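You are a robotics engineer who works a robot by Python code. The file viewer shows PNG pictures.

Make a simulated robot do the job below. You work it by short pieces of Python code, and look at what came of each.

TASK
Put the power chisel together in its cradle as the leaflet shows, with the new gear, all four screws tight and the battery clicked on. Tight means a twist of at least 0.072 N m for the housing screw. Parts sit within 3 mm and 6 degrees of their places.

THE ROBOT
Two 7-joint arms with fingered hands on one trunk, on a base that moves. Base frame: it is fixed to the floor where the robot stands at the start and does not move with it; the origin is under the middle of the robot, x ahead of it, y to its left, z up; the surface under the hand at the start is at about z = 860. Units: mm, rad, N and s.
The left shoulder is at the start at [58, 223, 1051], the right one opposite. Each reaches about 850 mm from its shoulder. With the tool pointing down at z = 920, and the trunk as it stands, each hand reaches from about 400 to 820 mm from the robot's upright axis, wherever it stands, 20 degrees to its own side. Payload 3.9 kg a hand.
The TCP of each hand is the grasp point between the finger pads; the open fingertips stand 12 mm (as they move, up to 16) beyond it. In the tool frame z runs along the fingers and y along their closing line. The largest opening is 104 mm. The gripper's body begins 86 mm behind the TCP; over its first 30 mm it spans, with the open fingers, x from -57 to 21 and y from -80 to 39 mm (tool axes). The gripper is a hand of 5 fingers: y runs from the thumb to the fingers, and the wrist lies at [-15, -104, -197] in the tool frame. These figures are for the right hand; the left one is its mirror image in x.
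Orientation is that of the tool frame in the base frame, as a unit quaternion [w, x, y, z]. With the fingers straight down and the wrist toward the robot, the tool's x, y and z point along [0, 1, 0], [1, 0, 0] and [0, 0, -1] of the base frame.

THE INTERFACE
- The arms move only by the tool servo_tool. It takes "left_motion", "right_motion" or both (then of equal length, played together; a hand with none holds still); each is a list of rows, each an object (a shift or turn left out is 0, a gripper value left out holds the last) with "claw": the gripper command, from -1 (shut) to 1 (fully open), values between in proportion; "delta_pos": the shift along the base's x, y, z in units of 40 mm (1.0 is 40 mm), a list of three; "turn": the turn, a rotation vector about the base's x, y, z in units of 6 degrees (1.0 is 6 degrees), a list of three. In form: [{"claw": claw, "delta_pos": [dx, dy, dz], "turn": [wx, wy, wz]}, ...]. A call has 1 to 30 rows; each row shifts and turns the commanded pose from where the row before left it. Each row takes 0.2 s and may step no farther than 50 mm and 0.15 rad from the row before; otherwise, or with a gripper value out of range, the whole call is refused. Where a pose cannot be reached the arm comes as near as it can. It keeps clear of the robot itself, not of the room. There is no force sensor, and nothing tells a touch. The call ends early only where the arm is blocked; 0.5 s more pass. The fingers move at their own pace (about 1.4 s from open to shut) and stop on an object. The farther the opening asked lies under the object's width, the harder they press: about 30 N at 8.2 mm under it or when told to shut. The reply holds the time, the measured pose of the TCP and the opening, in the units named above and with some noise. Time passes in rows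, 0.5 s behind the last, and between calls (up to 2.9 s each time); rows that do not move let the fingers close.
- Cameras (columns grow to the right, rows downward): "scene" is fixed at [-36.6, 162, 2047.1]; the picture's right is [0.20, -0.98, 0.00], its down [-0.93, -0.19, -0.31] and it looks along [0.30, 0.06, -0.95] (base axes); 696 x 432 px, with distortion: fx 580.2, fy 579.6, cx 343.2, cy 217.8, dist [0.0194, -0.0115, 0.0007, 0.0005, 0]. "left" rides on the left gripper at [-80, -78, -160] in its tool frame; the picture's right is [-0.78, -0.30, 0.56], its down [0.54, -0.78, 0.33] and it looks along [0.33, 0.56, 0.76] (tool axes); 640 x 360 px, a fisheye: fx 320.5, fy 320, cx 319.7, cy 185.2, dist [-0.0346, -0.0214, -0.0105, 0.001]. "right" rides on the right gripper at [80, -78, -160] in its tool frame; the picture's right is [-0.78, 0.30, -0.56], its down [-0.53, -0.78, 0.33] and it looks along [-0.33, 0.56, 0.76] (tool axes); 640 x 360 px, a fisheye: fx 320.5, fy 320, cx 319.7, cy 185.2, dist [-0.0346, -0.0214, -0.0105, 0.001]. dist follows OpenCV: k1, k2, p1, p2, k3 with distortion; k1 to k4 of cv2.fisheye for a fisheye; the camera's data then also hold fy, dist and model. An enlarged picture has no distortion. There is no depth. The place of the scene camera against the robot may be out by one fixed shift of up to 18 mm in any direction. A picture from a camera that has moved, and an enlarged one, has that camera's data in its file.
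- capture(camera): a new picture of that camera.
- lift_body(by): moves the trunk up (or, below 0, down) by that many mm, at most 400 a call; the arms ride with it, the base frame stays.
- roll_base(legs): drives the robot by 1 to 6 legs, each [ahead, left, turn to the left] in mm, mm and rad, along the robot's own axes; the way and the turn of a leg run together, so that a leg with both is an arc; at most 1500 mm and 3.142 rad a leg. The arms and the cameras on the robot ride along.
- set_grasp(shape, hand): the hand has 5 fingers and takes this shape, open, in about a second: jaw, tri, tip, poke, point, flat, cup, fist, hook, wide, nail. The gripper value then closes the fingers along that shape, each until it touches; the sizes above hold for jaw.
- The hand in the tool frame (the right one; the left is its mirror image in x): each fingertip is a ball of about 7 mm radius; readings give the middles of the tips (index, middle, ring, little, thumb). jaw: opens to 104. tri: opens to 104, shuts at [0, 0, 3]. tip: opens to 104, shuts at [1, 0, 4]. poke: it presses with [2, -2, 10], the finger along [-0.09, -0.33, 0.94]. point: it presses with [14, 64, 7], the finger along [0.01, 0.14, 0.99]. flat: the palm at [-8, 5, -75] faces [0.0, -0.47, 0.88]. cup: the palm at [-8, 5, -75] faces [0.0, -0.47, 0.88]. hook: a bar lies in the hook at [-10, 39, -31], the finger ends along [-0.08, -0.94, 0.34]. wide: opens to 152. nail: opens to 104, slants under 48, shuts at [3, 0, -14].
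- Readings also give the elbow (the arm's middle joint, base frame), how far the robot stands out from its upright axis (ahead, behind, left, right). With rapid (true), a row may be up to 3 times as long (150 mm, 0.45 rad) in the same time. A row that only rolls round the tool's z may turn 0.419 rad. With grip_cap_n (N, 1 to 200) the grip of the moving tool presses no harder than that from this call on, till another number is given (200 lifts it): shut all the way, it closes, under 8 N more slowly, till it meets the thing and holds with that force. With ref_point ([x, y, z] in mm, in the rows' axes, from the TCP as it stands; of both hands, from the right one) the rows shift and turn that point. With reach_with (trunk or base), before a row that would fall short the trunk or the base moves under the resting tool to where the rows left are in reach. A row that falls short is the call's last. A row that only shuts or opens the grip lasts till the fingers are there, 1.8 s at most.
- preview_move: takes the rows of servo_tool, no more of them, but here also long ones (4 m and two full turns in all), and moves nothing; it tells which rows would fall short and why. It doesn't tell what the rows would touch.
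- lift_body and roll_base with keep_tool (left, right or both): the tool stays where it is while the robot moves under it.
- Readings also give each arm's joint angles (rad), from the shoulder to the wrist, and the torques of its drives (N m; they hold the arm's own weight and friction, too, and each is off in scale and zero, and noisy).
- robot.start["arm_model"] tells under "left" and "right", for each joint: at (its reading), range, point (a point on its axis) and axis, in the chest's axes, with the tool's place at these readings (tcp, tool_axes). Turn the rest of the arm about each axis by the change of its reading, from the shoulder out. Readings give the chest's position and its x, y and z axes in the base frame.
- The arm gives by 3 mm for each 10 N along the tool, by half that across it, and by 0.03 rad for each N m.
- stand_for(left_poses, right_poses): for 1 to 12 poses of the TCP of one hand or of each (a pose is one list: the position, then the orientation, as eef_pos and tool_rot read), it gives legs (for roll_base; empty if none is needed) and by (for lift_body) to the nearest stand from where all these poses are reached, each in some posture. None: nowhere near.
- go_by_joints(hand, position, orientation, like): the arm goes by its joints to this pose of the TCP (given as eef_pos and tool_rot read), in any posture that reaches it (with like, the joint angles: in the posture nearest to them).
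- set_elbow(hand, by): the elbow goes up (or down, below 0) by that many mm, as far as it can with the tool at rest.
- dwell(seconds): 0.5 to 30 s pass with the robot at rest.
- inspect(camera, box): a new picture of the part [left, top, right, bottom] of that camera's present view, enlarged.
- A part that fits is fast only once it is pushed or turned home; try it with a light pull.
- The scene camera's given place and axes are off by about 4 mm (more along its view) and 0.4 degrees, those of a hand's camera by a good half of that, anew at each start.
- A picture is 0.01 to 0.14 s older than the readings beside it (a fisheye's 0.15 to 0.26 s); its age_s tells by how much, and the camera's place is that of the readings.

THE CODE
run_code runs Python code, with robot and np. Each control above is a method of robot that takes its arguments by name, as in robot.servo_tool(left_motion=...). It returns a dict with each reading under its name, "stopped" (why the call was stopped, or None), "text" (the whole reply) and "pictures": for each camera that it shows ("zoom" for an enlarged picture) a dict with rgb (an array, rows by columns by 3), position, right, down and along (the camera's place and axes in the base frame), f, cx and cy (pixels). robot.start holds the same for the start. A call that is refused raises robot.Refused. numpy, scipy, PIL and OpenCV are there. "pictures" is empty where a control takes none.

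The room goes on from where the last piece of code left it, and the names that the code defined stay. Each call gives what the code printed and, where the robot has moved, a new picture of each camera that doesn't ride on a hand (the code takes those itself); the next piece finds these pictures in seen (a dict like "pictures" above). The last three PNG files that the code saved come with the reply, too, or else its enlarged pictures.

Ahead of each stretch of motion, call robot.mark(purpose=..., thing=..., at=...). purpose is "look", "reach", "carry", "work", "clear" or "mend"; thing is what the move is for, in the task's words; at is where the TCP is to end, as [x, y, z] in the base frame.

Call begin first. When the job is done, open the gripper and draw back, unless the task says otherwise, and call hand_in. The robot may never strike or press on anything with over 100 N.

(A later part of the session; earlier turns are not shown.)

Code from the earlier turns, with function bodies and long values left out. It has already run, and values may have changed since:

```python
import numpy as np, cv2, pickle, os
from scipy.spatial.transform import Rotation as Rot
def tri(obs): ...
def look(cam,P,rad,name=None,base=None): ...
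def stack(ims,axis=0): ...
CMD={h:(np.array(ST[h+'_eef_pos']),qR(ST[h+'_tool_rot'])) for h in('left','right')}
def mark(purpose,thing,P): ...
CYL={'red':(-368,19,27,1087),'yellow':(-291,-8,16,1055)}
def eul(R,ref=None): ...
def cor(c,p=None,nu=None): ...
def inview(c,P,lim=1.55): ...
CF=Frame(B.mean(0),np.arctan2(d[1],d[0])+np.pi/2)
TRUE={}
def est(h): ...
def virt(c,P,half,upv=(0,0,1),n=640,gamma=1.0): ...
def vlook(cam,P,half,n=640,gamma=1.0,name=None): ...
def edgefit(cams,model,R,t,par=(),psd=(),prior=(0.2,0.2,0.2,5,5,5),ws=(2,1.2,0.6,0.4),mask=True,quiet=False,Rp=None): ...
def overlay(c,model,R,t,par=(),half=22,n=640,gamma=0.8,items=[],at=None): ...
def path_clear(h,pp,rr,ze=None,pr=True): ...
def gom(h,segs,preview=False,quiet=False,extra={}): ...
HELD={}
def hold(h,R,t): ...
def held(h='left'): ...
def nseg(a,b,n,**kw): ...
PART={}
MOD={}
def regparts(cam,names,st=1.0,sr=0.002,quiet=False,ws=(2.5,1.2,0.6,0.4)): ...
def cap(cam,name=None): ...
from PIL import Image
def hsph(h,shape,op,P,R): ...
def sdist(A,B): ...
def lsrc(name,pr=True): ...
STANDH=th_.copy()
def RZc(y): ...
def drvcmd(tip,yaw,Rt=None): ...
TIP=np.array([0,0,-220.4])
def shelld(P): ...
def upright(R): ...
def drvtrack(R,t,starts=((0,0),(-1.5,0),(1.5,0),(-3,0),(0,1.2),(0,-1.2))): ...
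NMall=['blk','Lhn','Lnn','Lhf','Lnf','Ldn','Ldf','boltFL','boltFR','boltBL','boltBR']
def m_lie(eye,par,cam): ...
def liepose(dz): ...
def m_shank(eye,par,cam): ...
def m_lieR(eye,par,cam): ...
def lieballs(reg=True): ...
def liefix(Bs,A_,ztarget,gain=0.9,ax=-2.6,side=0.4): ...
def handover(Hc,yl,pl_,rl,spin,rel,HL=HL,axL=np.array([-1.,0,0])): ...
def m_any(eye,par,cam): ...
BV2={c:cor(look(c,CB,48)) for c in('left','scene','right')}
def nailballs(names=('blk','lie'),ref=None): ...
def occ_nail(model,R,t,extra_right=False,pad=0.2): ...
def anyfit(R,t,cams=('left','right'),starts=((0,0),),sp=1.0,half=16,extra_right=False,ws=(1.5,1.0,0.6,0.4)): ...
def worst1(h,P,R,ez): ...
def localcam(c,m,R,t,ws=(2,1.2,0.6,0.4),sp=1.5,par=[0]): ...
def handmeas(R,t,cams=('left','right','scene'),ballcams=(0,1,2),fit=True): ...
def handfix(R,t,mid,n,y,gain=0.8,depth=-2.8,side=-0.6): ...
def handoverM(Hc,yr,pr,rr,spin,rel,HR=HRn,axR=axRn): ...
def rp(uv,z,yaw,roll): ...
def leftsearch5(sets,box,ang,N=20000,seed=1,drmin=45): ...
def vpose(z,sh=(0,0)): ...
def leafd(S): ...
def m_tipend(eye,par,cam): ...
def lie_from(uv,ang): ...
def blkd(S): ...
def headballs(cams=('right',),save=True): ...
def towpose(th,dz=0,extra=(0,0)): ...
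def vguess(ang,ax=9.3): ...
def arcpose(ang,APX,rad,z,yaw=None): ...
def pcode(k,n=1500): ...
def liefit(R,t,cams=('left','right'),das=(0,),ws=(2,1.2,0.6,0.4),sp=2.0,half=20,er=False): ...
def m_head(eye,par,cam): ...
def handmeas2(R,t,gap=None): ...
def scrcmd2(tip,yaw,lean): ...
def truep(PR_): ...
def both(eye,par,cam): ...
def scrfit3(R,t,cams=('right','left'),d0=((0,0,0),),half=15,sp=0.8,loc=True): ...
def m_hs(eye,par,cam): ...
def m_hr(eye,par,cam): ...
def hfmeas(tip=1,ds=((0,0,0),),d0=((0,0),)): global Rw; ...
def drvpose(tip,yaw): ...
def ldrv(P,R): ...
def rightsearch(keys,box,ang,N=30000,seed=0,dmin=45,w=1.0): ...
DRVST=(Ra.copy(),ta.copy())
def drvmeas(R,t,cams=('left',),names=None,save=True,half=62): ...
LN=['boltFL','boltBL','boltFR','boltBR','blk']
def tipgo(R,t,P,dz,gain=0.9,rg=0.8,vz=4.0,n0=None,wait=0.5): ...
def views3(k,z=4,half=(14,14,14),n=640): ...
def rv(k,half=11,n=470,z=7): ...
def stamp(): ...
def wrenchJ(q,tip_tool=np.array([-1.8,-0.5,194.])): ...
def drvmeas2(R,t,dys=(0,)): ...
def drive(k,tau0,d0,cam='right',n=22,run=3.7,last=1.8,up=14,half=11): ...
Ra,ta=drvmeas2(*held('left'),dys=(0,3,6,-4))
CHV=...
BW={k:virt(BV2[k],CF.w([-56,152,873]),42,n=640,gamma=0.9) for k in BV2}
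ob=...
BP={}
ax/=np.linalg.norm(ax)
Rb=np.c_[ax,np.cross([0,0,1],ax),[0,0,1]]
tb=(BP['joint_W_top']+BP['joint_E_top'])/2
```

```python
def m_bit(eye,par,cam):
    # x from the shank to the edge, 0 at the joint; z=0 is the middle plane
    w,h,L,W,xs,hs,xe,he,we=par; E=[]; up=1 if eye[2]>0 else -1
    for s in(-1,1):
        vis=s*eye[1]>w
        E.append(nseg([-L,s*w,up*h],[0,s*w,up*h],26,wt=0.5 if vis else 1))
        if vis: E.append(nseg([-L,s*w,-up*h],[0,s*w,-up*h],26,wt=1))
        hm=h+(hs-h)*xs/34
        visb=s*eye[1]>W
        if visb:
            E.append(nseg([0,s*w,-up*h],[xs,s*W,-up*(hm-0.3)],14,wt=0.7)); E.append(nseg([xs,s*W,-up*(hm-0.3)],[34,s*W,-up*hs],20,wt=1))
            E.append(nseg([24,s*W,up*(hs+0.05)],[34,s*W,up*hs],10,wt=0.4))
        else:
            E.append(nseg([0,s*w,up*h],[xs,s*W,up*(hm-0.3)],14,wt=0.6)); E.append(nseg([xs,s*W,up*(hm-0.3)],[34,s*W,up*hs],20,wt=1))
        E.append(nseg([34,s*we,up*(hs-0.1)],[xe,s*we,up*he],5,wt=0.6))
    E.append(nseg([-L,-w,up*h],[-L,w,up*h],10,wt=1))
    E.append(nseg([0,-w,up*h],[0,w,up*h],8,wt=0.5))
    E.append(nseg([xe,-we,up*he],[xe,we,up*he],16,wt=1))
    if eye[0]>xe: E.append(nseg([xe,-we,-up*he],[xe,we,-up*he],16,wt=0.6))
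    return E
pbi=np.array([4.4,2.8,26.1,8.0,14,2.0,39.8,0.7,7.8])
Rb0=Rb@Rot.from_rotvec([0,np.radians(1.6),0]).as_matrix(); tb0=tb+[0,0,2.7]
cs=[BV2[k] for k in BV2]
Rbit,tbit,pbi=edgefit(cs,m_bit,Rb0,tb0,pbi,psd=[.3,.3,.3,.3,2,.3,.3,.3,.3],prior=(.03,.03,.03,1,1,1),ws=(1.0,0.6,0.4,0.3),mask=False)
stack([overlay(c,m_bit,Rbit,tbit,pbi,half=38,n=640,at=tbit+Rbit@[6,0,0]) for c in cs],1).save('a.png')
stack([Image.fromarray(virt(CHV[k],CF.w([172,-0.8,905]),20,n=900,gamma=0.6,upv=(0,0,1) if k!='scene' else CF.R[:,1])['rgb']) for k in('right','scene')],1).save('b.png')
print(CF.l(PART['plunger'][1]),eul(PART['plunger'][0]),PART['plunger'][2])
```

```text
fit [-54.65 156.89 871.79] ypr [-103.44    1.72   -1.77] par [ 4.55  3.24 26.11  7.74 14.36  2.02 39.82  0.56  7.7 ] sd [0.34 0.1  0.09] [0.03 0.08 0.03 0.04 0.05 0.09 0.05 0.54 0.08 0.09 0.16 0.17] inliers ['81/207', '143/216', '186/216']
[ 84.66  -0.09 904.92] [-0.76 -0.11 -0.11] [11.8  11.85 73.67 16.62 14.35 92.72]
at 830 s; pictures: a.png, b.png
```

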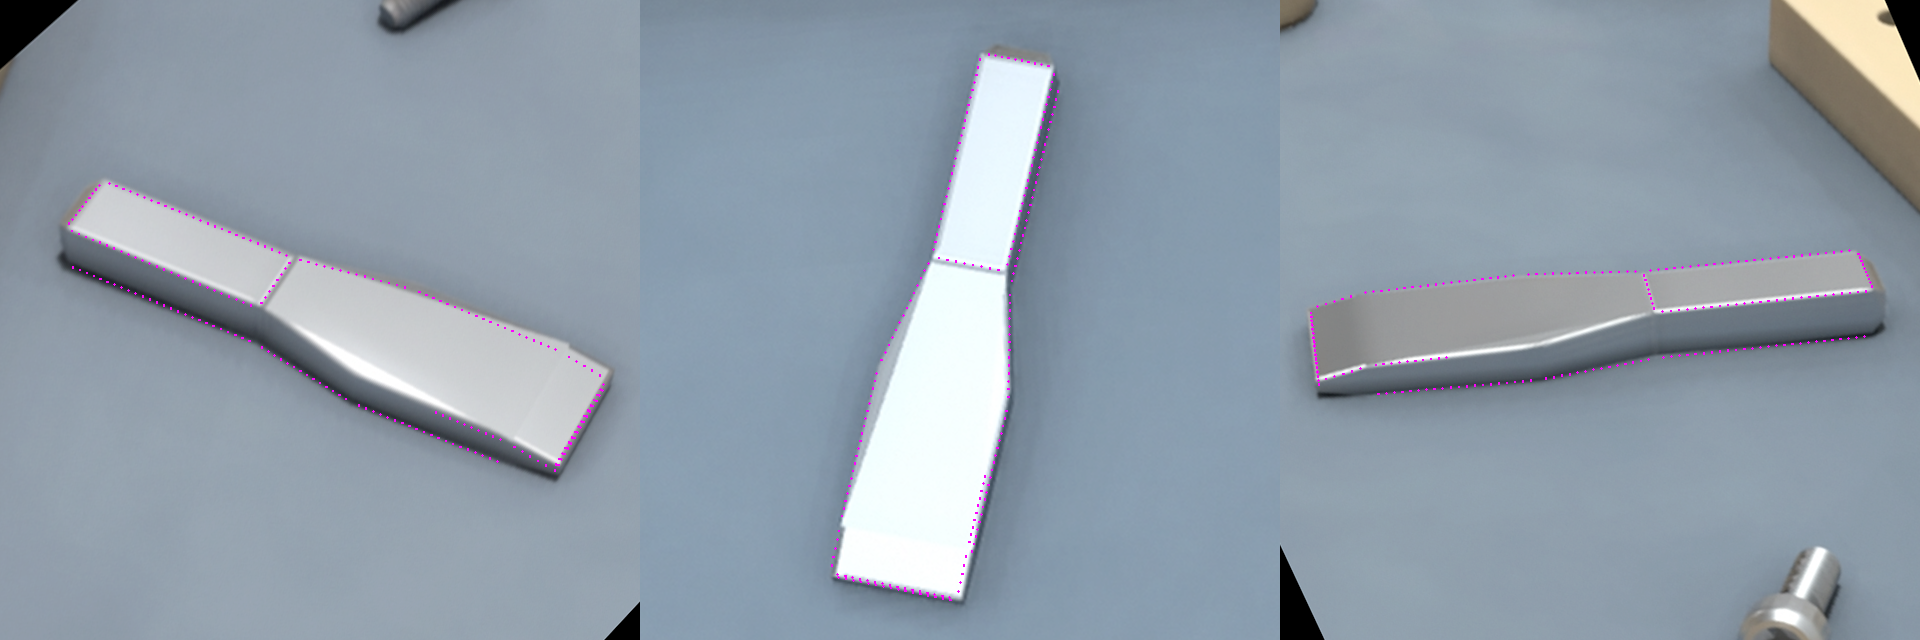

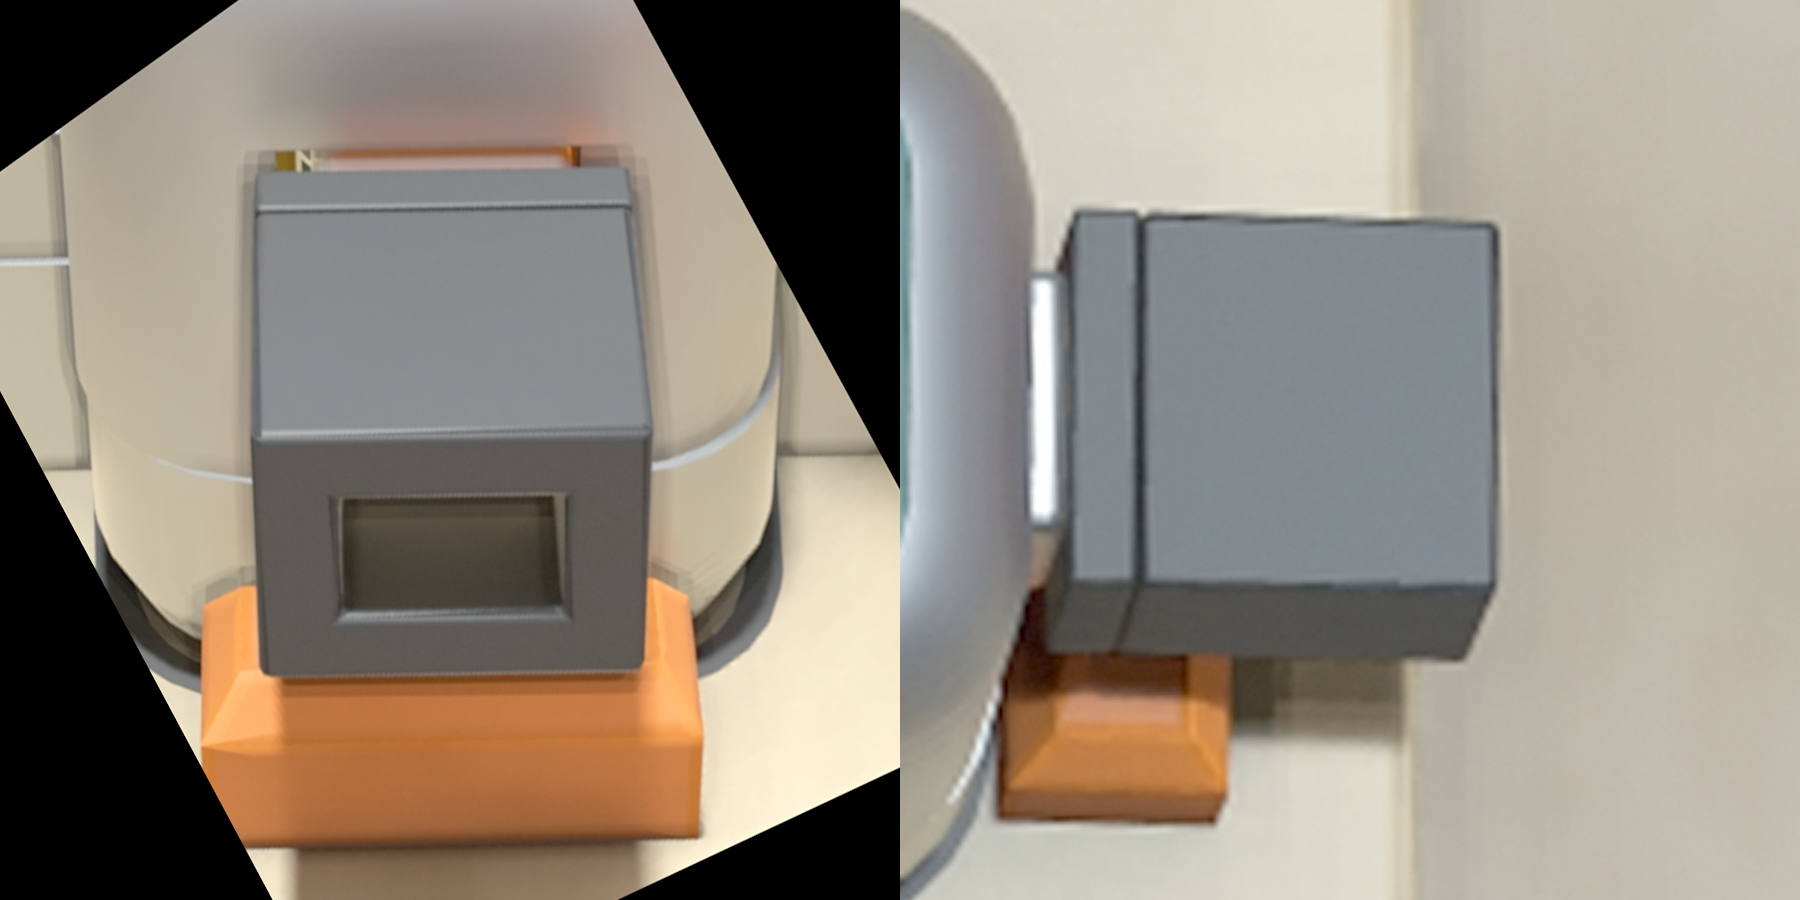

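```python
pbi=np.array([4.45,2.95,26.1,8.0,14,2.0,39.9,0.7,7.8])
Rbit,tbit=Rb0.copy(),tb0.copy()
cs=[BV2[k] for k in BV2]
for it in range(3):
    cs2=[]
    for c in cs:
        c2,d=localcam(c,m_bit,Rbit,tbit,ws=(0.8,0.5,0.3),sp=0.6,par=pbi); cs2.append(c2); print(c['cam'],CF.R.T@d,end=' ')
    Rbit,tbit,pbi=edgefit(cs2,m_bit,Rbit,tbit,pbi,psd=[.1,.1,.2,.1,1,.1,.2,.2,.1],prior=(.02,.01,.02,.05,.05,.05),ws=(0.6,0.4,0.3),mask=False)
stack([overlay(c,m_bit,Rbit,tbit,pbi,half=38,n=640,at=tbit+Rbit@[6,0,0]) for c in cs2],1).save('a.png')
def m_chk(eye,par,cam):
    # origin: middle of the slot in the front face, x outward
    W,H,L,w,h,Lb=par; E=[]
    sy=1 if eye[1]>0 else -1
    for s in(-1,1):
        E.append(nseg([-L,s*W,H],[0,s*W,H],18,wt=1 if s*eye[1]<W else .7))
        if s*eye[1]>W: E+=[nseg([-L,s*W,-H],[0,s*W,-H],16,wt=1)]
        if eye[0]>0 or s*eye[1]>W: E.append(nseg([0,s*W,-H],[0,s*W,H],14,wt=1))
    E+=[nseg([0,-W,H],[0,W,H],16,wt=1),nseg([-Lb,-W,H],[-Lb,W,H],14,wt=.6),nseg([-L,-W,H],[-L,W,H],14,wt=.5)]
    if eye[0]>20:
        E.append(nseg([0,-W,-H],[0,W,-H],16,wt=1))
        for s in(-1,1): E+=[nseg([0,s*w,-h],[0,s*w,h],7,wt=.7),nseg([0,-w,s*h],[0,w,s*h],10,wt=.7)]
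    return E
pck=np.array([8.4,7.2,19.0,4.9,3.5,16.0])
Rck=PART['plunger'][0].copy(); tck=PART['plunger'][1]+Rck@[92.72,0,0]; print(CF.l(tck))
regparts('right',['Lnf','Lnn','boltBR','boltFR','Ldn','Ldf'])
cs=[cor(look('right',tck-CF.R@[6,0,0],22)),cor(look('scene',tck-CF.R@[6,0,0],22))]
Rck,tck,pck=edgefit(cs,m_chk,Rck,tck,pck,psd=[.2,.2,.5,.3,.3,.3],prior=(.01,.005,.01,2,1,.3),ws=(2,1.0,0.6,0.4,0.3),mask=False)
stack([overlay(c,m_chk,Rck,tck,pck,half=18,n=900,at=tck+Rck@[-6,0,0],gamma=0.6) for c in cs],1).save('b.png')
```

```text
left [-0.03  0.23  0.02] scene [-0.14  0.12  0.06] right [ 0.1  -0.04 -0.17] fit [-54.35 156.55 872.39] ypr [-102.91    1.69   -1.04] par [ 4.55  2.94 26.15  8.01 14.14  1.99 39.97  0.63  7.79] sd [0.31 0.09 0.06] [0.02 0.04 0.03 0.03 0.04 0.08 0.04 0.53 0.07 0.05 0.12 0.07] inliers ['124/215', '178/216', '187/216']
left [-0.06  0.33  0.03] scene [-0.12  0.13  0.06] right [ 0.1  -0.01 -0.15] fit [-54.35 156.55 872.38] ypr [-102.95    1.75   -1.13] par [ 4.56  2.92 26.17  8.02 14.04  2.   39.98  0.66  7.79] sd [0.3  0.09 0.06] [0.02 0.04 0.03 0.03 0.04 0.07 0.04 0.53 0.07 0.06 0.13 0.07] inliers ['102/215', '153/216', '191/216']
left [-0.06  0.38  0.03] scene [-0.11  0.14  0.06] right [ 0.1  -0.   -0.15] fit [-54.36 156.54 872.37] ypr [-102.97    1.8    -1.15] par [ 4.57  2.92 26.17  8.02 13.92  2.03 39.98  0.71  7.8 ] sd [0.3  0.09 0.06] [0.02 0.04 0.03 0.03 0.04 0.07 0.04 0.52 0.07 0.05 0.13 0.07] inliers ['105/215', '153/216', '189/216']
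[177.38  -1.32 905.1 ]
  right true [196.59 121.3  948.15] yaw 77.78 true-cmd [ 0.49  1.08 -0.78] Lnf 65/118 Lnn 66/117 boltBR 50/50 boltFR 50/50 Ldn 0/6 Ldf 15/28
fit [177.9   -0.37 904.89] ypr [-0.7  -0.03  0.19] par [ 8.45  6.98 19.6   4.7   3.35 16.03] sd [0.28 0.24 0.2 ] [0.07 0.03 0.07 0.03 0.06 0.12 0.08 0.1  0.11] inliers ['136/158', '86/110']
at 830 s; pictures: a.png, b.png
```

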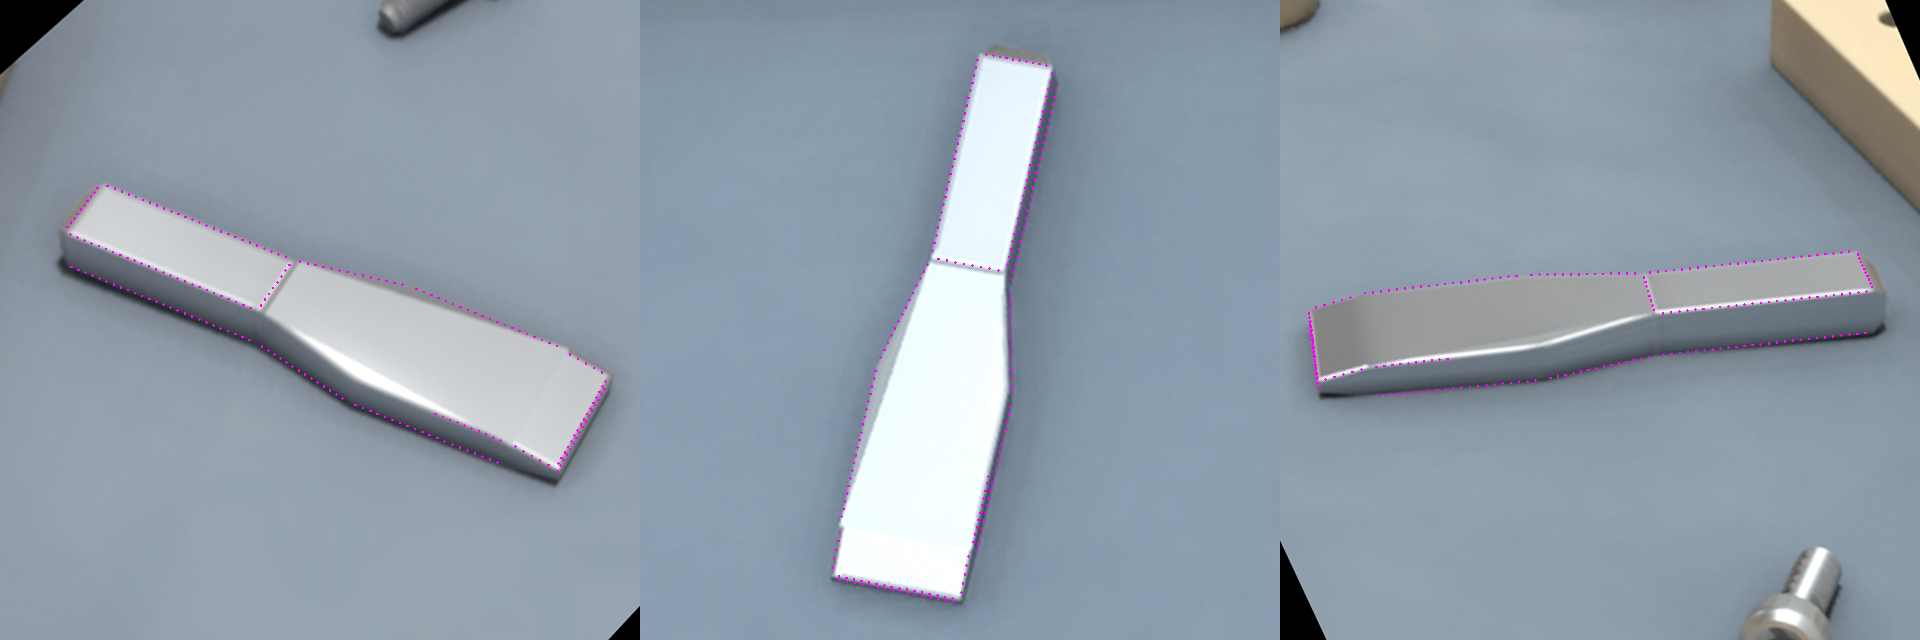

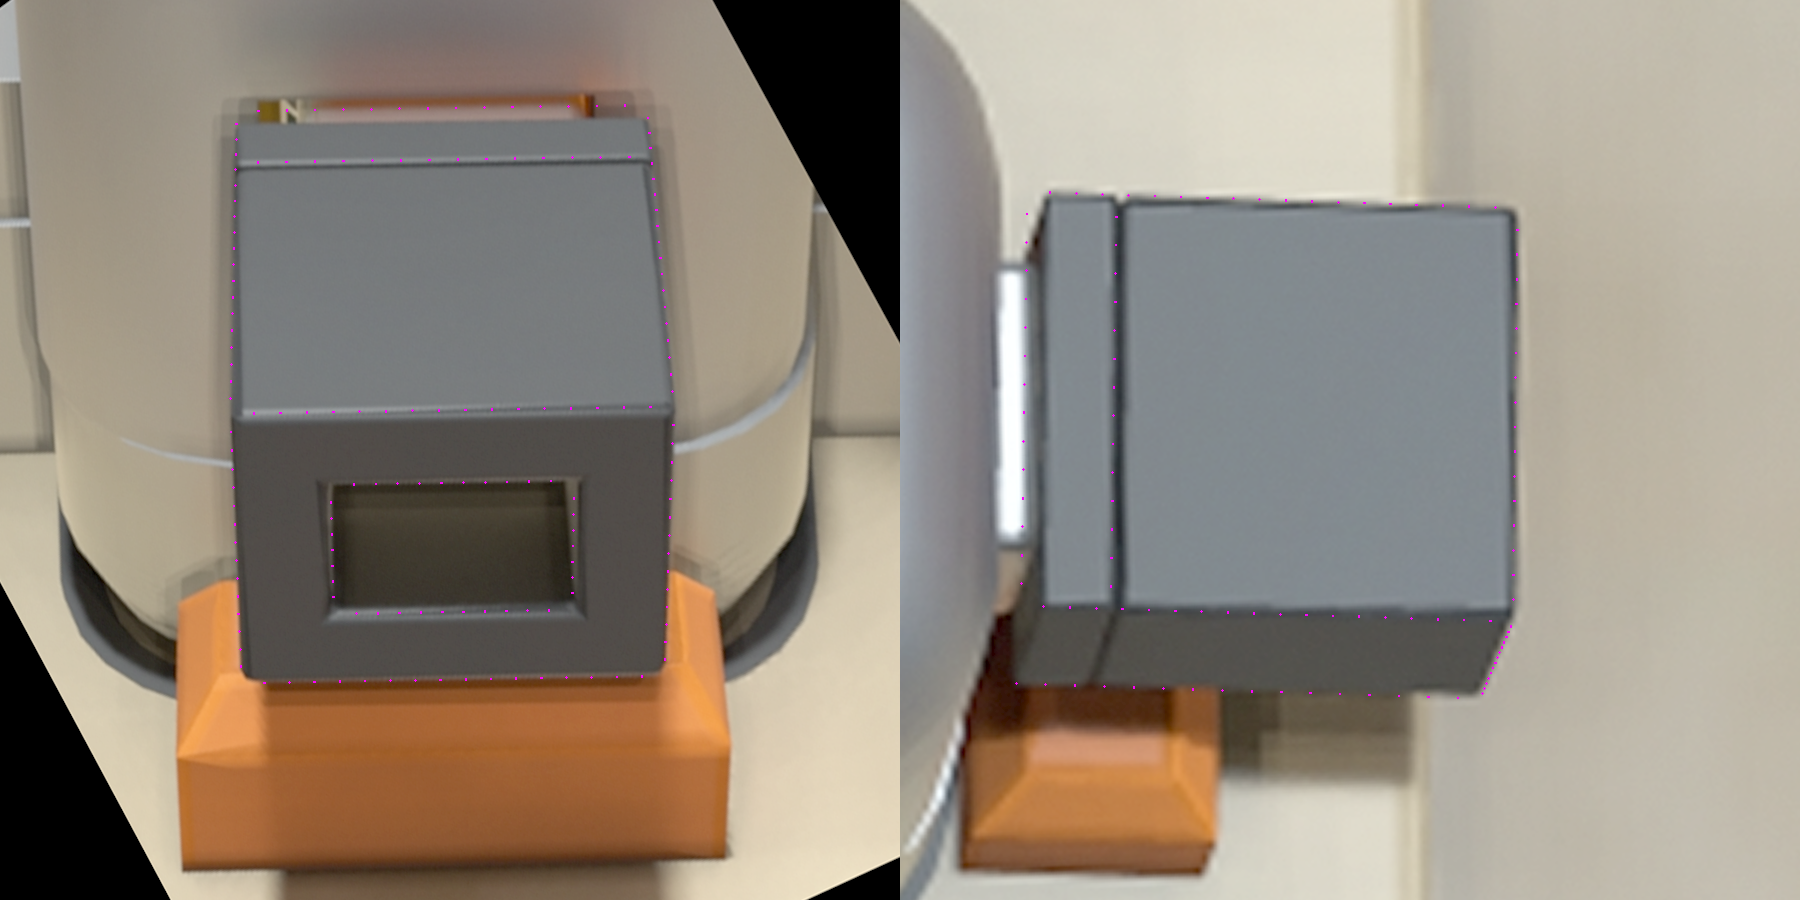

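```python
pck[2]=19.0; PART['chk']=(Rck,tck,pck); MOD['chk']=m_chk
Rbit=Rb@Rot.from_rotvec([0,np.radians(1.7),0]).as_matrix(); pbi=np.array([4.5,2.95,26.15,8.0,14,2.0,40,0.7,7.8]); PART['bit']=(Rbit,tbit,pbi); MOD['bit']=m_bit
_=lsrc('pcode')
import io,contextlib
def ctext(k):
    b=io.StringIO()
    with contextlib.redirect_stdout(b):
        try: pcode(k)
        except Exception as e: pass
    return b.getvalue()
hits=[k for k in range(280,600) if 'STANDH' in ctext(k)]; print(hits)
```

```text
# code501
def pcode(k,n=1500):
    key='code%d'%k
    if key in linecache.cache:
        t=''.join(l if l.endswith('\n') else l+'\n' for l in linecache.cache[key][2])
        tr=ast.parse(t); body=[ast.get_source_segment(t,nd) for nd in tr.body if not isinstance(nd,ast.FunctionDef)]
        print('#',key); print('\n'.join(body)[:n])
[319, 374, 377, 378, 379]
at 830 s; pictures: none, as the robot has not moved
```

```python
for k in range(374,386): pcode(k)
```

```text
# code374
hold('left',Ra,ta)
Ls=[([drvcmd(CF.w([-345,205,935]),0,partial(Ra,0.3,-21)),drvcmd(CF.w([-360,110,955]),0,partial(Ra,0.75,-21)),drvcmd(STANDH+CF.R@[0,12,20],-21),drvcmd(STANDH+[0,0,12],-21)],dict(vmax=30))]
pl,rl_=gom('left',Ls,preview=True)
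path_clear('left',pl,rl_)
for p,r in list(zip(pl,rl_))[-4:]:
    S=hsph('left','jaw',36,p,r); q=CF.l(S[:,:3]); print(CF.l(p).round(0),'yellow',(np.hypot(np.maximum(np.hypot(q[:,0]+291,q[:,1]+8)-16,0),np.maximum(q[:,2]-1056,0))-S[:,3]).min().round(0))
print(eul(rl_[-1]@Y(0).T@CF.R))
Pq,Rq=CMD['right']
OFFB=CF.R@np.array([0.2,0.4,-1.2])
Rs=[([(Pq+CF.R@[0,-2,20],Rq),viapose([112,0,962],80,-16),viapose([25,105,955],42,-16),viapose([-62,198,928],12,-16),blockpose(1,908,-16,8),blockpose(1,891,-16,8)],dict(vmax=30,claw=cl(14)))]
pr_,rr_=gom('right',Rs,preview=True)
path_clear('right',pr_,rr_)
checkpath(pr_,rr_,9)
n=max(len(pl),len(pr_))
print([round(float(sdist(hsph('left','jaw',36,pl[min(i,len(pl)-1)],rl_[min(i,len(pl)-1)]),hsph('right','tip',14,pr_[min(i,len(pr_)-1)],rr_[min(i,len(pr_)-1)])))) for i in range(n)])
# code375
mark('mend','powered driver',pl[-1])
gom('left',Ls,quiet=True,extra={'grip_cap_n':200})
settle()
survey(('left',))
regparts('right',['Lnn','Ldn','boltFR','boltFL'],quiet=True)
print(ST['left_fingertips'])
Ra,ta=held('left')
stack([overlay(cor(look(c,ta+Ra@[0,0,-200],42)),m_all,Ra,ta,np.r_[pdv,pbt],half=36,n=640,at=ta+Ra@[0,0,-205]) for c in('left','right','scene')],1).save('a.png')
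# code376
Pp=np.array([0,0,-38.])
best=None
cs,vs=ptsfit_views(Ra,ta)
par_=np.r_[pdv,pbt]
G=ta+Ra@Pp
for dp in(-6,-7.5,-9):
    for dr in(-1,1):
        R1=Ra@Rot.from_euler('YX',[dp,dr],degrees=True).as_matrix(); t1=G-R1@Pp; mo=occl(m_all,R1,t1,['left'],pad=3)
        R2,t2,_=edgefit(cs,mo,R1,t1,par_,psd=[.005]*17,prior=(.05,.05,.1,3,3,3),ws=(4,2.5,1.5,1.0,0.6),quiet=True); sc=score(cs,mo,R2,t2,par_); print(dp,dr,round(sc),CF.l(t2+R2@TIP),eul(R2))
        if best is None or sc>best[0]: best=(sc,R2,t2,mo)
sc,Ra,ta,mo=best
stack([overlay(c,mo,Ra,ta,par_,half=h_,n=900,at=ta+Ra@[0,0,-125]) for c,h_ in zip(cs,(62,105))],1).save('a.png')
pe_,Re_=est('left')
for f in ST['left_fingertips']: print(Ra.T@(pe_+Re_@np.array(f)-ta))
# code377
hold('left',Ra,ta)
gom('left',[([drvcmd(STANDH+[0,0,5],0,partial(Ra,0.45,-21.5))],dict(n=4))],quiet=True)
survey(('left',),quiet=True)
Ra,ta=drvtrack(*held('left'))
# code378
Pq,Rq=CMD['left']
sh=CF.R@np.array([-3.9,2.9,0])
gom('left',[([(Pq+sh-[0,0,2],Rq)],dict(n=1)),([(Pq+sh-[0,0,16],Rq)],dict(n=3,ease=False))],quiet=True)
survey(('left',),quiet=True)
Ra,ta=drvtrack(*held('left'),starts=((0,0),(-1,0),(1,0)))
Image.fromarray(vlook('right',STANDH+[0,0,5],20)['rgb']).save('b.png')
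# code379
Pq,Rq=CMD['left']
pe_,Re_=est('left')
G=ta+Ra@Pp
Gd=np.r_[STANDH[:2],G[2]]
dR=Rot.from_rotvec(0.4*np.cross(Ra[:,2],[0,0,1])).as_matrix()
P1=Pq+(Gd+dR@(pe_-G)-pe_)
R1=dR@Rq
gom('left',[([(P1-[0,0,3],R1)],dict(n=4)),([(P1-[0,0,25],R1)],dict(n=3,ease=False))],quiet=True)
survey(('left',),quiet=True)
Ra,ta=drvtrack(RZc(-21),Gd-[0,0,25]-RZc(-21)@Pp,starts=((0,0),(-1,0),(1,0)))
# code380
Pq,Rq=CMD['left']
P1=Pq+CF.R@[1.2,-0.6,-27]
gom('left',[([(P1,Rq)],dict(n=3)),([(P1,Rq)],dict(n=3,claw=cl(72)))],quiet=True)
settle()
survey(('left',),quiet=True)
print(ST['left_fingertips'])
Ra,ta=drvtrack(RZc(-21),DRVST[1],starts=((0,0),))
# code381
DRVST=(Ra.copy(),ta.copy())
CYL['red']=(-370,21,27,1087)
LEMP=handmodel('left','nail',20)[0]
setsF=scene_sets(('hf','nf'),((0,5,16),(1,5,16)))
o0,C0=chest_now()
cand=leftsearch3(setsF,np.array([HOL4['hf']+[0,0,25],HOL4['nf']+[0,0,25]]),((-420,-220),(110,230),(1000,1150)))
# code382
import time
print(time.strftime('%H:%M:%S',time.gmtime()))
for n in ['gom','gom2','grip','cl','shape','settle','mark','est','aim','hold','held','cmd_for','nudge','blockpose','viapose','rpose','pinch_err','pinch_fix','balls','scrfit','scrcmd','tiperr','smeas','sstep','sitfit']:
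    try:
        print('#####',n); 
        r=lsrc(n)
        if r: print(r)
    except Exception as ex_: print('ERR',n,ex_)
# code383
for n in ['gom','gom2','grip','cl','shape','settle','mark','est','aim','hold','held','cmd_for','nudge']:
    try:
        _=lsrc(n)
    except Exception as ex_: print('ERR',n,ex_)
# code384
for n in ['lsrc','blockpose','viapose','regparts','path_clear','worst_clear','sols3','bestm','prevposes','handclear','TR','handyaw']:
    try:
        _=lsrc(n)
    except Exception as ex_: print('ERR',n,ex_)
# code385
import glob,os,re
fs=sorted(glob.glob('*.py'))
print(fs[:10], len(fs))
_=lsrc('src')
_=lsrc('segrows')
_=lsrc('vlook')
_=lsrc('look')
_=lsrc('gridview')
_=lsrc('topview')
_=lsrc('stack')
_=lsrc('cap')
c=cap('scene')
Image.fromarray(c['rgb']).resize((1392,864),Image.LANCZOS).save('a.png')
stack([Image.fromarray(cap('left')['rgb']),Image.fromarray(cap('right')['rgb'])],1).save('b.png')
at 830 s; pictures: none, as the robot has not moved
```

```python
hold('left',Ra,ta); Pq,Rq=CMD['left']; y0=eul(Ra)[0]
W=[(Pq+[0,0,14],Rq),drvcmd(CF.w([112,44,940]),0,RZc(y0+1)),drvcmd(CF.w([0,62,950]),0,RZc(-48)),drvcmd(CF.w([-160,70,955]),0,RZc(-36)),drvcmd(CF.w([-280,74,960]),0,RZc(-27)),drvcmd(CF.w([-345,50,958]),0,RZc(-22.5)),drvcmd(STANDH+CF.R@[1,3,17],0,RZc(-21)),drvcmd(STANDH+[0,0,10],0,RZc(-21))]
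segs=[(W,dict(vmax=32))]
pl,rl_=gom('left',segs,preview=True)
ol=path_clear('left',pl,rl_)
tips=np.array([p+TRUE['left'][0]+r@(HELD['left'][1]+HELD['left'][0]@TIP) for p,r in zip(pl,rl_)])
print(CF.l(tips).round(0).tolist()); print('shell',shelld(tips).round(0))
SR_=hsph('right','tip',14,*est('right'))
print([round(float(sdist(ldrv(p,r),SR_))) for p,r in zip(pl,rl_)])
def yel(S):
    y=CF.l(S[:,:3]); return (np.hypot(np.maximum(np.hypot(y[:,0]+291,y[:,1]+8)-16,0),np.maximum(y[:,2]-1056,0))-S[:,3]).min()
print([round(float(yel(ldrv(p,r)))) for p,r in zip(pl,rl_)]); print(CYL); _=lsrc('ldrv')
```

```text
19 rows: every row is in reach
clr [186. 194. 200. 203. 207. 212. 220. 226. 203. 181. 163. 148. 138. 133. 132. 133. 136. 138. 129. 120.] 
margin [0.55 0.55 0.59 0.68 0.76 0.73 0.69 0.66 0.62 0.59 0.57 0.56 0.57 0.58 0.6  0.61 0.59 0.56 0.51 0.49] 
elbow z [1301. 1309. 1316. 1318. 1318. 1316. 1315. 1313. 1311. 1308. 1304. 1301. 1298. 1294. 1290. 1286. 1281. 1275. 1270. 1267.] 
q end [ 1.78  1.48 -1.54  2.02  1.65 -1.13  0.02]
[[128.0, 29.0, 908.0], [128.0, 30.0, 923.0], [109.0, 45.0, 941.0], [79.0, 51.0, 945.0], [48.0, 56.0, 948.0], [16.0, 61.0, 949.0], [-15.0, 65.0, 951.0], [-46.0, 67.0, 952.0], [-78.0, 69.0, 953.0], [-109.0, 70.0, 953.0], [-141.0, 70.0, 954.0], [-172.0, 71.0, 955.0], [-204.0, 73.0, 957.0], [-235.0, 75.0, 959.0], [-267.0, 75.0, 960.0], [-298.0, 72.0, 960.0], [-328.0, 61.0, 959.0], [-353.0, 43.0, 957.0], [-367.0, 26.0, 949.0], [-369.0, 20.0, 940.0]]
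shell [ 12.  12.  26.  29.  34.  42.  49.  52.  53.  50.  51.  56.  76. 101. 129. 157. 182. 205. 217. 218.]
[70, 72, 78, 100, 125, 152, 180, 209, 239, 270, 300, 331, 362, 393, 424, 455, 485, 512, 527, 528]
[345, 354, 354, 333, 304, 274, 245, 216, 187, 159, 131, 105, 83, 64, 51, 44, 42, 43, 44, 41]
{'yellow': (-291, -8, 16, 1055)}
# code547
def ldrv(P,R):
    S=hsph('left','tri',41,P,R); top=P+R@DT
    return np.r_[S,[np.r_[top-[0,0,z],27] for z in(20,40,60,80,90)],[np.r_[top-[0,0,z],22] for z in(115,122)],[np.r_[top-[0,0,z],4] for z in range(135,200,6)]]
at 830 s; pictures: scene
```

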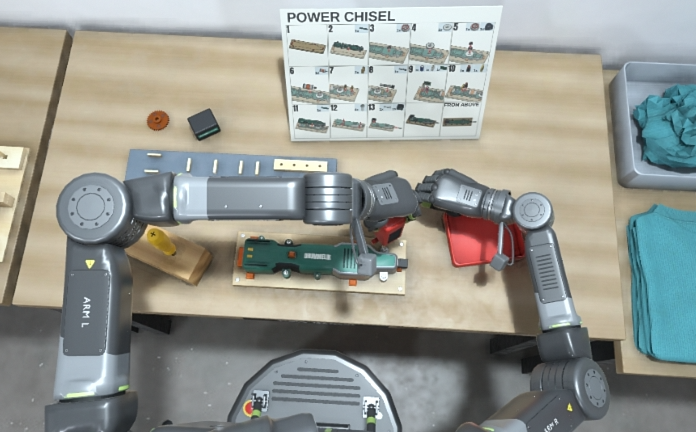

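```python
mark('carry','powered driver',pl[-1]); gom('left',segs)
_=lsrc('drvtrack'); _=lsrc('ptsfit_views')
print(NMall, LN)
print(inview(cor(cap('right')),STANDH,1.9))
stack([Image.fromarray(vlook(c,STANDH+[0,0,8],24,n=640)['rgb']) for c in('left','right','scene')],1).save('a.png')
Image.fromarray(cap('left')['rgb']).resize((1280,720)).save('b.png')
```

```text
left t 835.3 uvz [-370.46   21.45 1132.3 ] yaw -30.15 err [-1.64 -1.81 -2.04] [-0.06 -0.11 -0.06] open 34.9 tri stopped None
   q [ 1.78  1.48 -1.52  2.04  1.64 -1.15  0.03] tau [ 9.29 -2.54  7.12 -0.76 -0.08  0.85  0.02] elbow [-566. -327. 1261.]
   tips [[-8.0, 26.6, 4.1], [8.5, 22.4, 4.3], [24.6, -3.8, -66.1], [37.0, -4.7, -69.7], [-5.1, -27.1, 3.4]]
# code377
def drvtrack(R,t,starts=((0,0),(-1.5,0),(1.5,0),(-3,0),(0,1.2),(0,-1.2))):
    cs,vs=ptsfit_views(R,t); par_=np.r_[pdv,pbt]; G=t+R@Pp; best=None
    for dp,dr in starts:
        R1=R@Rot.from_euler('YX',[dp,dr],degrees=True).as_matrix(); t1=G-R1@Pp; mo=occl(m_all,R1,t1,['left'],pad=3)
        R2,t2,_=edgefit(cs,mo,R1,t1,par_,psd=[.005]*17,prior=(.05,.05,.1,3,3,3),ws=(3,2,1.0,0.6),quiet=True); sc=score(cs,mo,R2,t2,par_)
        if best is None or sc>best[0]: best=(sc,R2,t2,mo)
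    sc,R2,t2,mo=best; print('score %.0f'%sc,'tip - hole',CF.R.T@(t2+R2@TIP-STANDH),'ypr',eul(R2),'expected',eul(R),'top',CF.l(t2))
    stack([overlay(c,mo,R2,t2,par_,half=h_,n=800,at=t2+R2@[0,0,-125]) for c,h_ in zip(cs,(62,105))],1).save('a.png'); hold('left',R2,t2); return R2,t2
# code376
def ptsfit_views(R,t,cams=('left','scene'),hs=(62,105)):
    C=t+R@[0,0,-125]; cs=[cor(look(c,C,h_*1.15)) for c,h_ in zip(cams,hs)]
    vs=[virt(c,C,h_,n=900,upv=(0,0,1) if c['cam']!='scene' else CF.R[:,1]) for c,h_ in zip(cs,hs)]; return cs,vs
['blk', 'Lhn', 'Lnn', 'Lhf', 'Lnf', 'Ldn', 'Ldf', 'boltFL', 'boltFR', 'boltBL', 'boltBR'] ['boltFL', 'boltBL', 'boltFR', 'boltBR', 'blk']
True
at 835 s; pictures: scene, a.png, b.png
```

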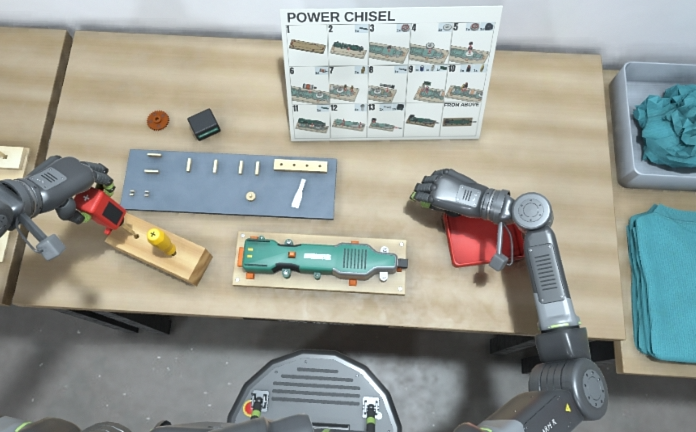

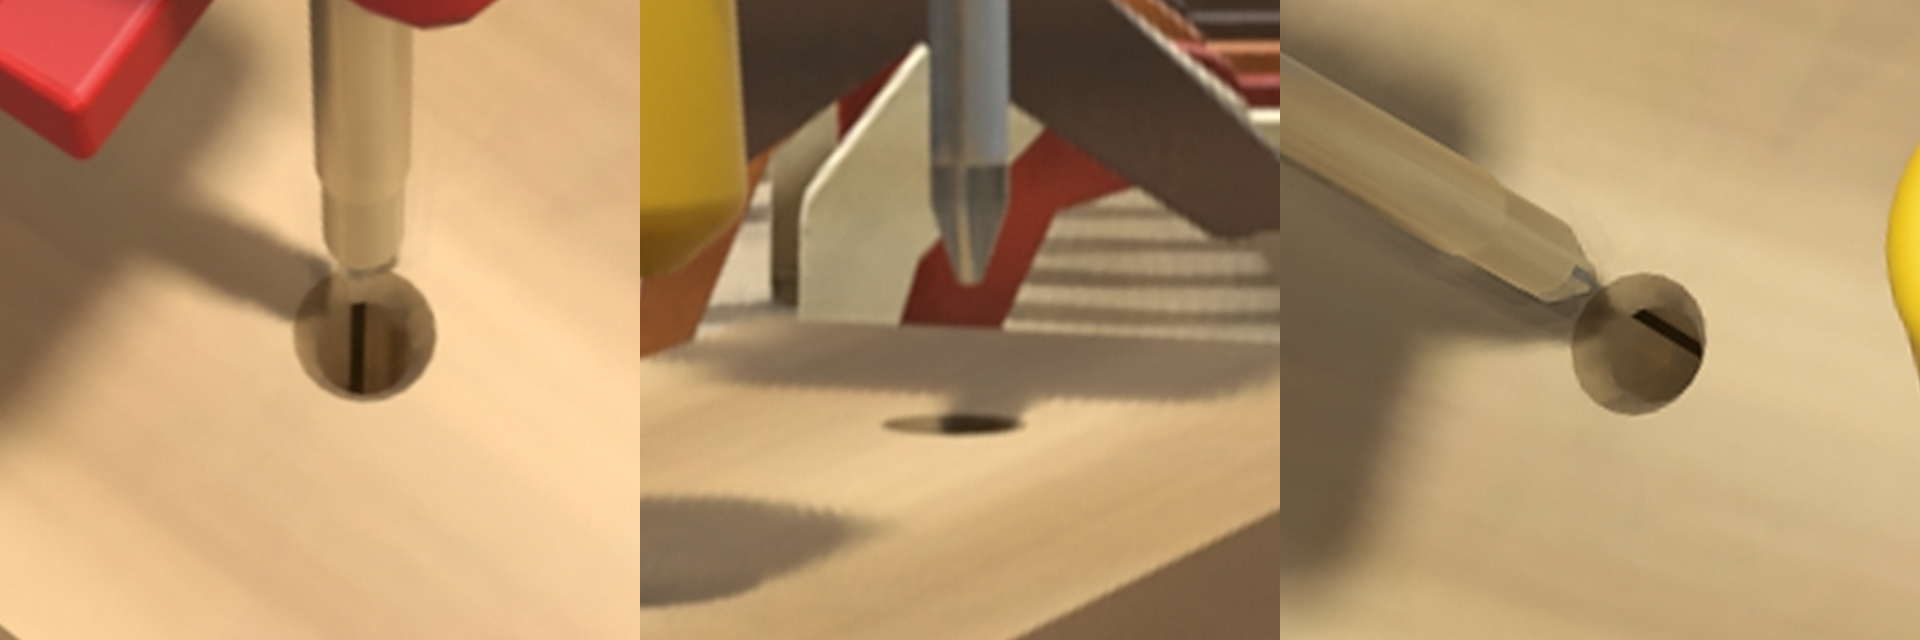

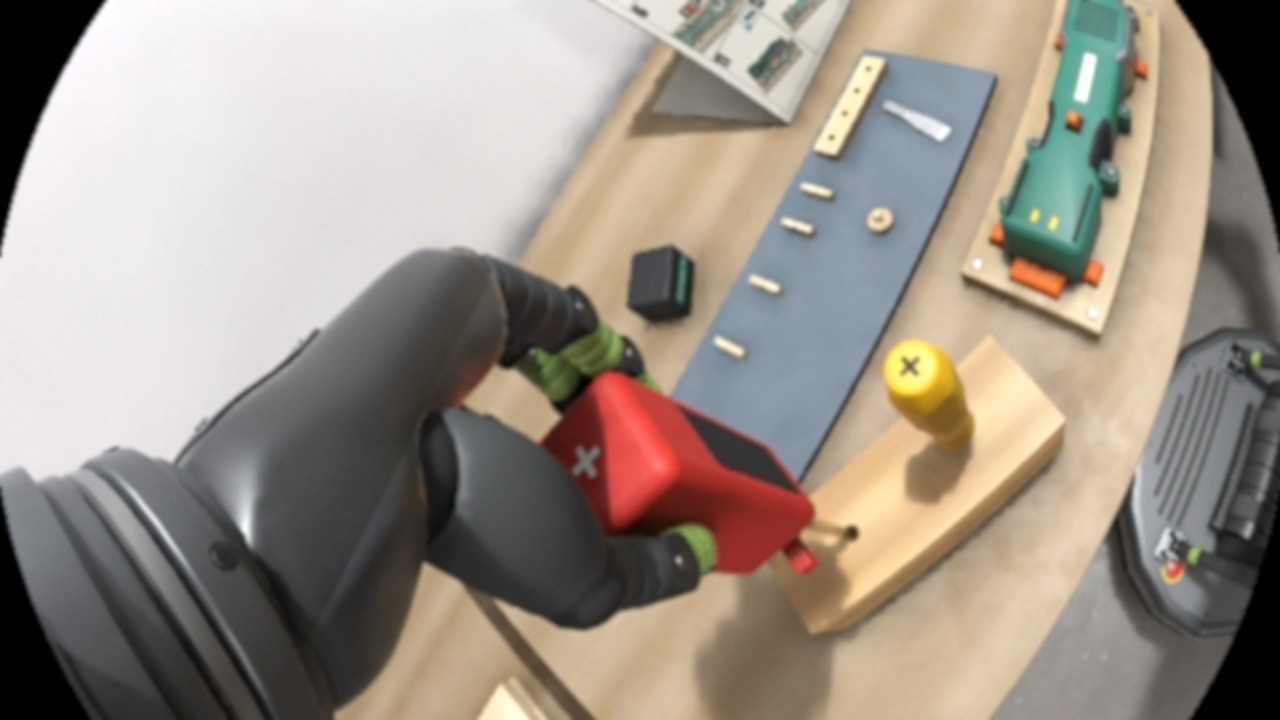

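```python
regparts('left',['boltFL','boltBL','blk','Lhn','Lhf','Ldn','bit'])
Ra,ta=drvmeas2(*held('left'),dys=(0,3,6,-3))
Ra,ta=drvtrack(Ra,ta,starts=((0,0),))
obs=[]; obh=[]
for c,tp_,hl in(('left',(366,277),(365,336)),('right',(970-640,285),(954-640,424)),('scene',(1590-1280,291),(1638-1280,343))):
    pass
V3={c:vlook(c,STANDH+[0,0,8],24,n=640) for c in('left','right','scene')}
stack([Image.fromarray(v['rgb']) for v in V3.values()],1).save('c.png')
```

```text
left true [-371.76   21.39 1133.36] yaw -30.07 true-cmd [-2.95 -1.87 -0.98] boltFL 50/50 boltBL 50/50 blk 260/260 Lhn 45/109 Lhf 31/102 Ldn 13/28 bit 197/216
   t 835.3 top in tool [ -0.53  -1.6  -28.82] tip in tool [-10.3    1.01 191.35] ypr [-18.29  -0.34   0.5 ] tip [-369.23   20.63  941.75] score 247 34.9
Traceback (most recent call last):
  File "code377", line 7, in drvtrack
    R2,t2,_=edgefit(cs,mo,R1,t1,par_,psd=[.005]*17,prior=(.05,.05,.1,3,3,3),ws=(3,2,1.0,0.6),quiet=True); sc=score(cs,mo,R2,t2,par_)
            ~~~~~~~^^^^^^^^^^^^^^^^^^^^^^^^^^^^^^^^^^^^^^^^^^^^^^^^^^^^^^^^^^^^^^^^^^^^^^^^^^^^^^^^^^^^^
  File "code199", line 9, in m
    E=model(eye,par,cam); key=tuple(np.round(eye,3))
  File "code373", line 7, in m_all
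    def m_all(eye,par,cam): return m_drv(eye,par[:12],'x')+m_bit(eye,par[12:],cam)
                                                           ~~~~~^^^^^^^^^^^^^^^^^^
  File "code600", line 3, in m_bit
    w,h,L,W,xs,hs,xe,he,we=par; E=[]; up=1 if eye[2]>0 else -1
    ^^^^^^^^^^^^^^^^^^^^^^
ValueError: not enough values to unpack (expected 9, got 5)
at 835 s; pictures: b.png
```

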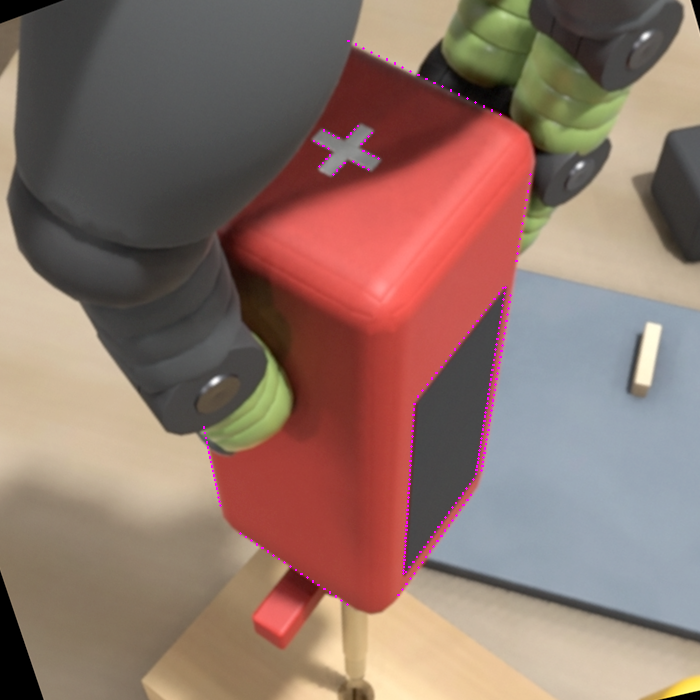

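```python
m_chis=m_bit; MOD['bit']=m_chis
import linecache,ast
def restore(name,before):
    for k in range(before,0,-1):
        key='code%d'%k
        if key in linecache.cache:
            t=''.join(l if l.endswith('\n') else l+'\n' for l in linecache.cache[key][2])
            try: tr=ast.parse(t)
            except Exception: continue
            for nd in tr.body:
                if isinstance(nd,ast.FunctionDef) and nd.name==name: exec(ast.get_source_segment(t,nd),globals()); return k
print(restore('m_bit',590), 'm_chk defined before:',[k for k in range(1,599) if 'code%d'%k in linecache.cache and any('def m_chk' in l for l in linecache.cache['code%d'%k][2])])
hold('left',Ra,ta); tp=ta+Ra@TIP
Rt=Rot.from_rotvec(0.7*Rot.from_matrix(RZc(-19.5)@Ra.T).as_rotvec()).as_matrix()@Ra
P1,R1=drvcmd(np.r_[tp[:2]+0.85*(STANDH-tp)[:2],tp[2]],0,Rt)
dz=tp[2]-869.5
mark('carry','powered driver',P1-[0,0,dz])
gom('left',[([(P1-[0,0,6],R1)],dict(n=2)),([(P1-[0,0,20],R1)],dict(n=2,ease=False)),([(P1-[0,0,dz-5],R1)],dict(n=4,ease=False)),([(P1-[0,0,dz],R1)],dict(n=1,ease=False))])
regparts('left',['boltFL','boltBL','blk','bit'])
Ra,ta=drvmeas2(*held('left'),dys=(0,3,-3)); print(CF.l(ta),CF.l(DRVST[1]))
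stack([Image.fromarray(vlook(c,STANDH+[0,0,14],34,n=640)['rgb']) for c in('left','right','scene')],1).save('a.png')
```

```text
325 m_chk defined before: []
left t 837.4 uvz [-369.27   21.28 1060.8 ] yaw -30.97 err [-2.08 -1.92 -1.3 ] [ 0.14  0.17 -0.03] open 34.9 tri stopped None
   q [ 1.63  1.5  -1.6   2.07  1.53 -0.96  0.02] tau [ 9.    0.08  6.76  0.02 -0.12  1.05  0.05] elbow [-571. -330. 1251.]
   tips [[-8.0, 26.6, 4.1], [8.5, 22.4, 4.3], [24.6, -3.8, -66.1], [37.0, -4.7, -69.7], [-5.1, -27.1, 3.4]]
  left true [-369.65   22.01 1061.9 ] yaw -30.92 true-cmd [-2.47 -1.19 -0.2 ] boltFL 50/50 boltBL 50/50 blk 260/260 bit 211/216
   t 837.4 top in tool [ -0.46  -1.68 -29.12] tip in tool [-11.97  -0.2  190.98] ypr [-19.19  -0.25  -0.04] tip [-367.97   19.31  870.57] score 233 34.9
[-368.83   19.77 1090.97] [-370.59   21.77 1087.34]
at 837 s; pictures: scene, b.png, a.png
```

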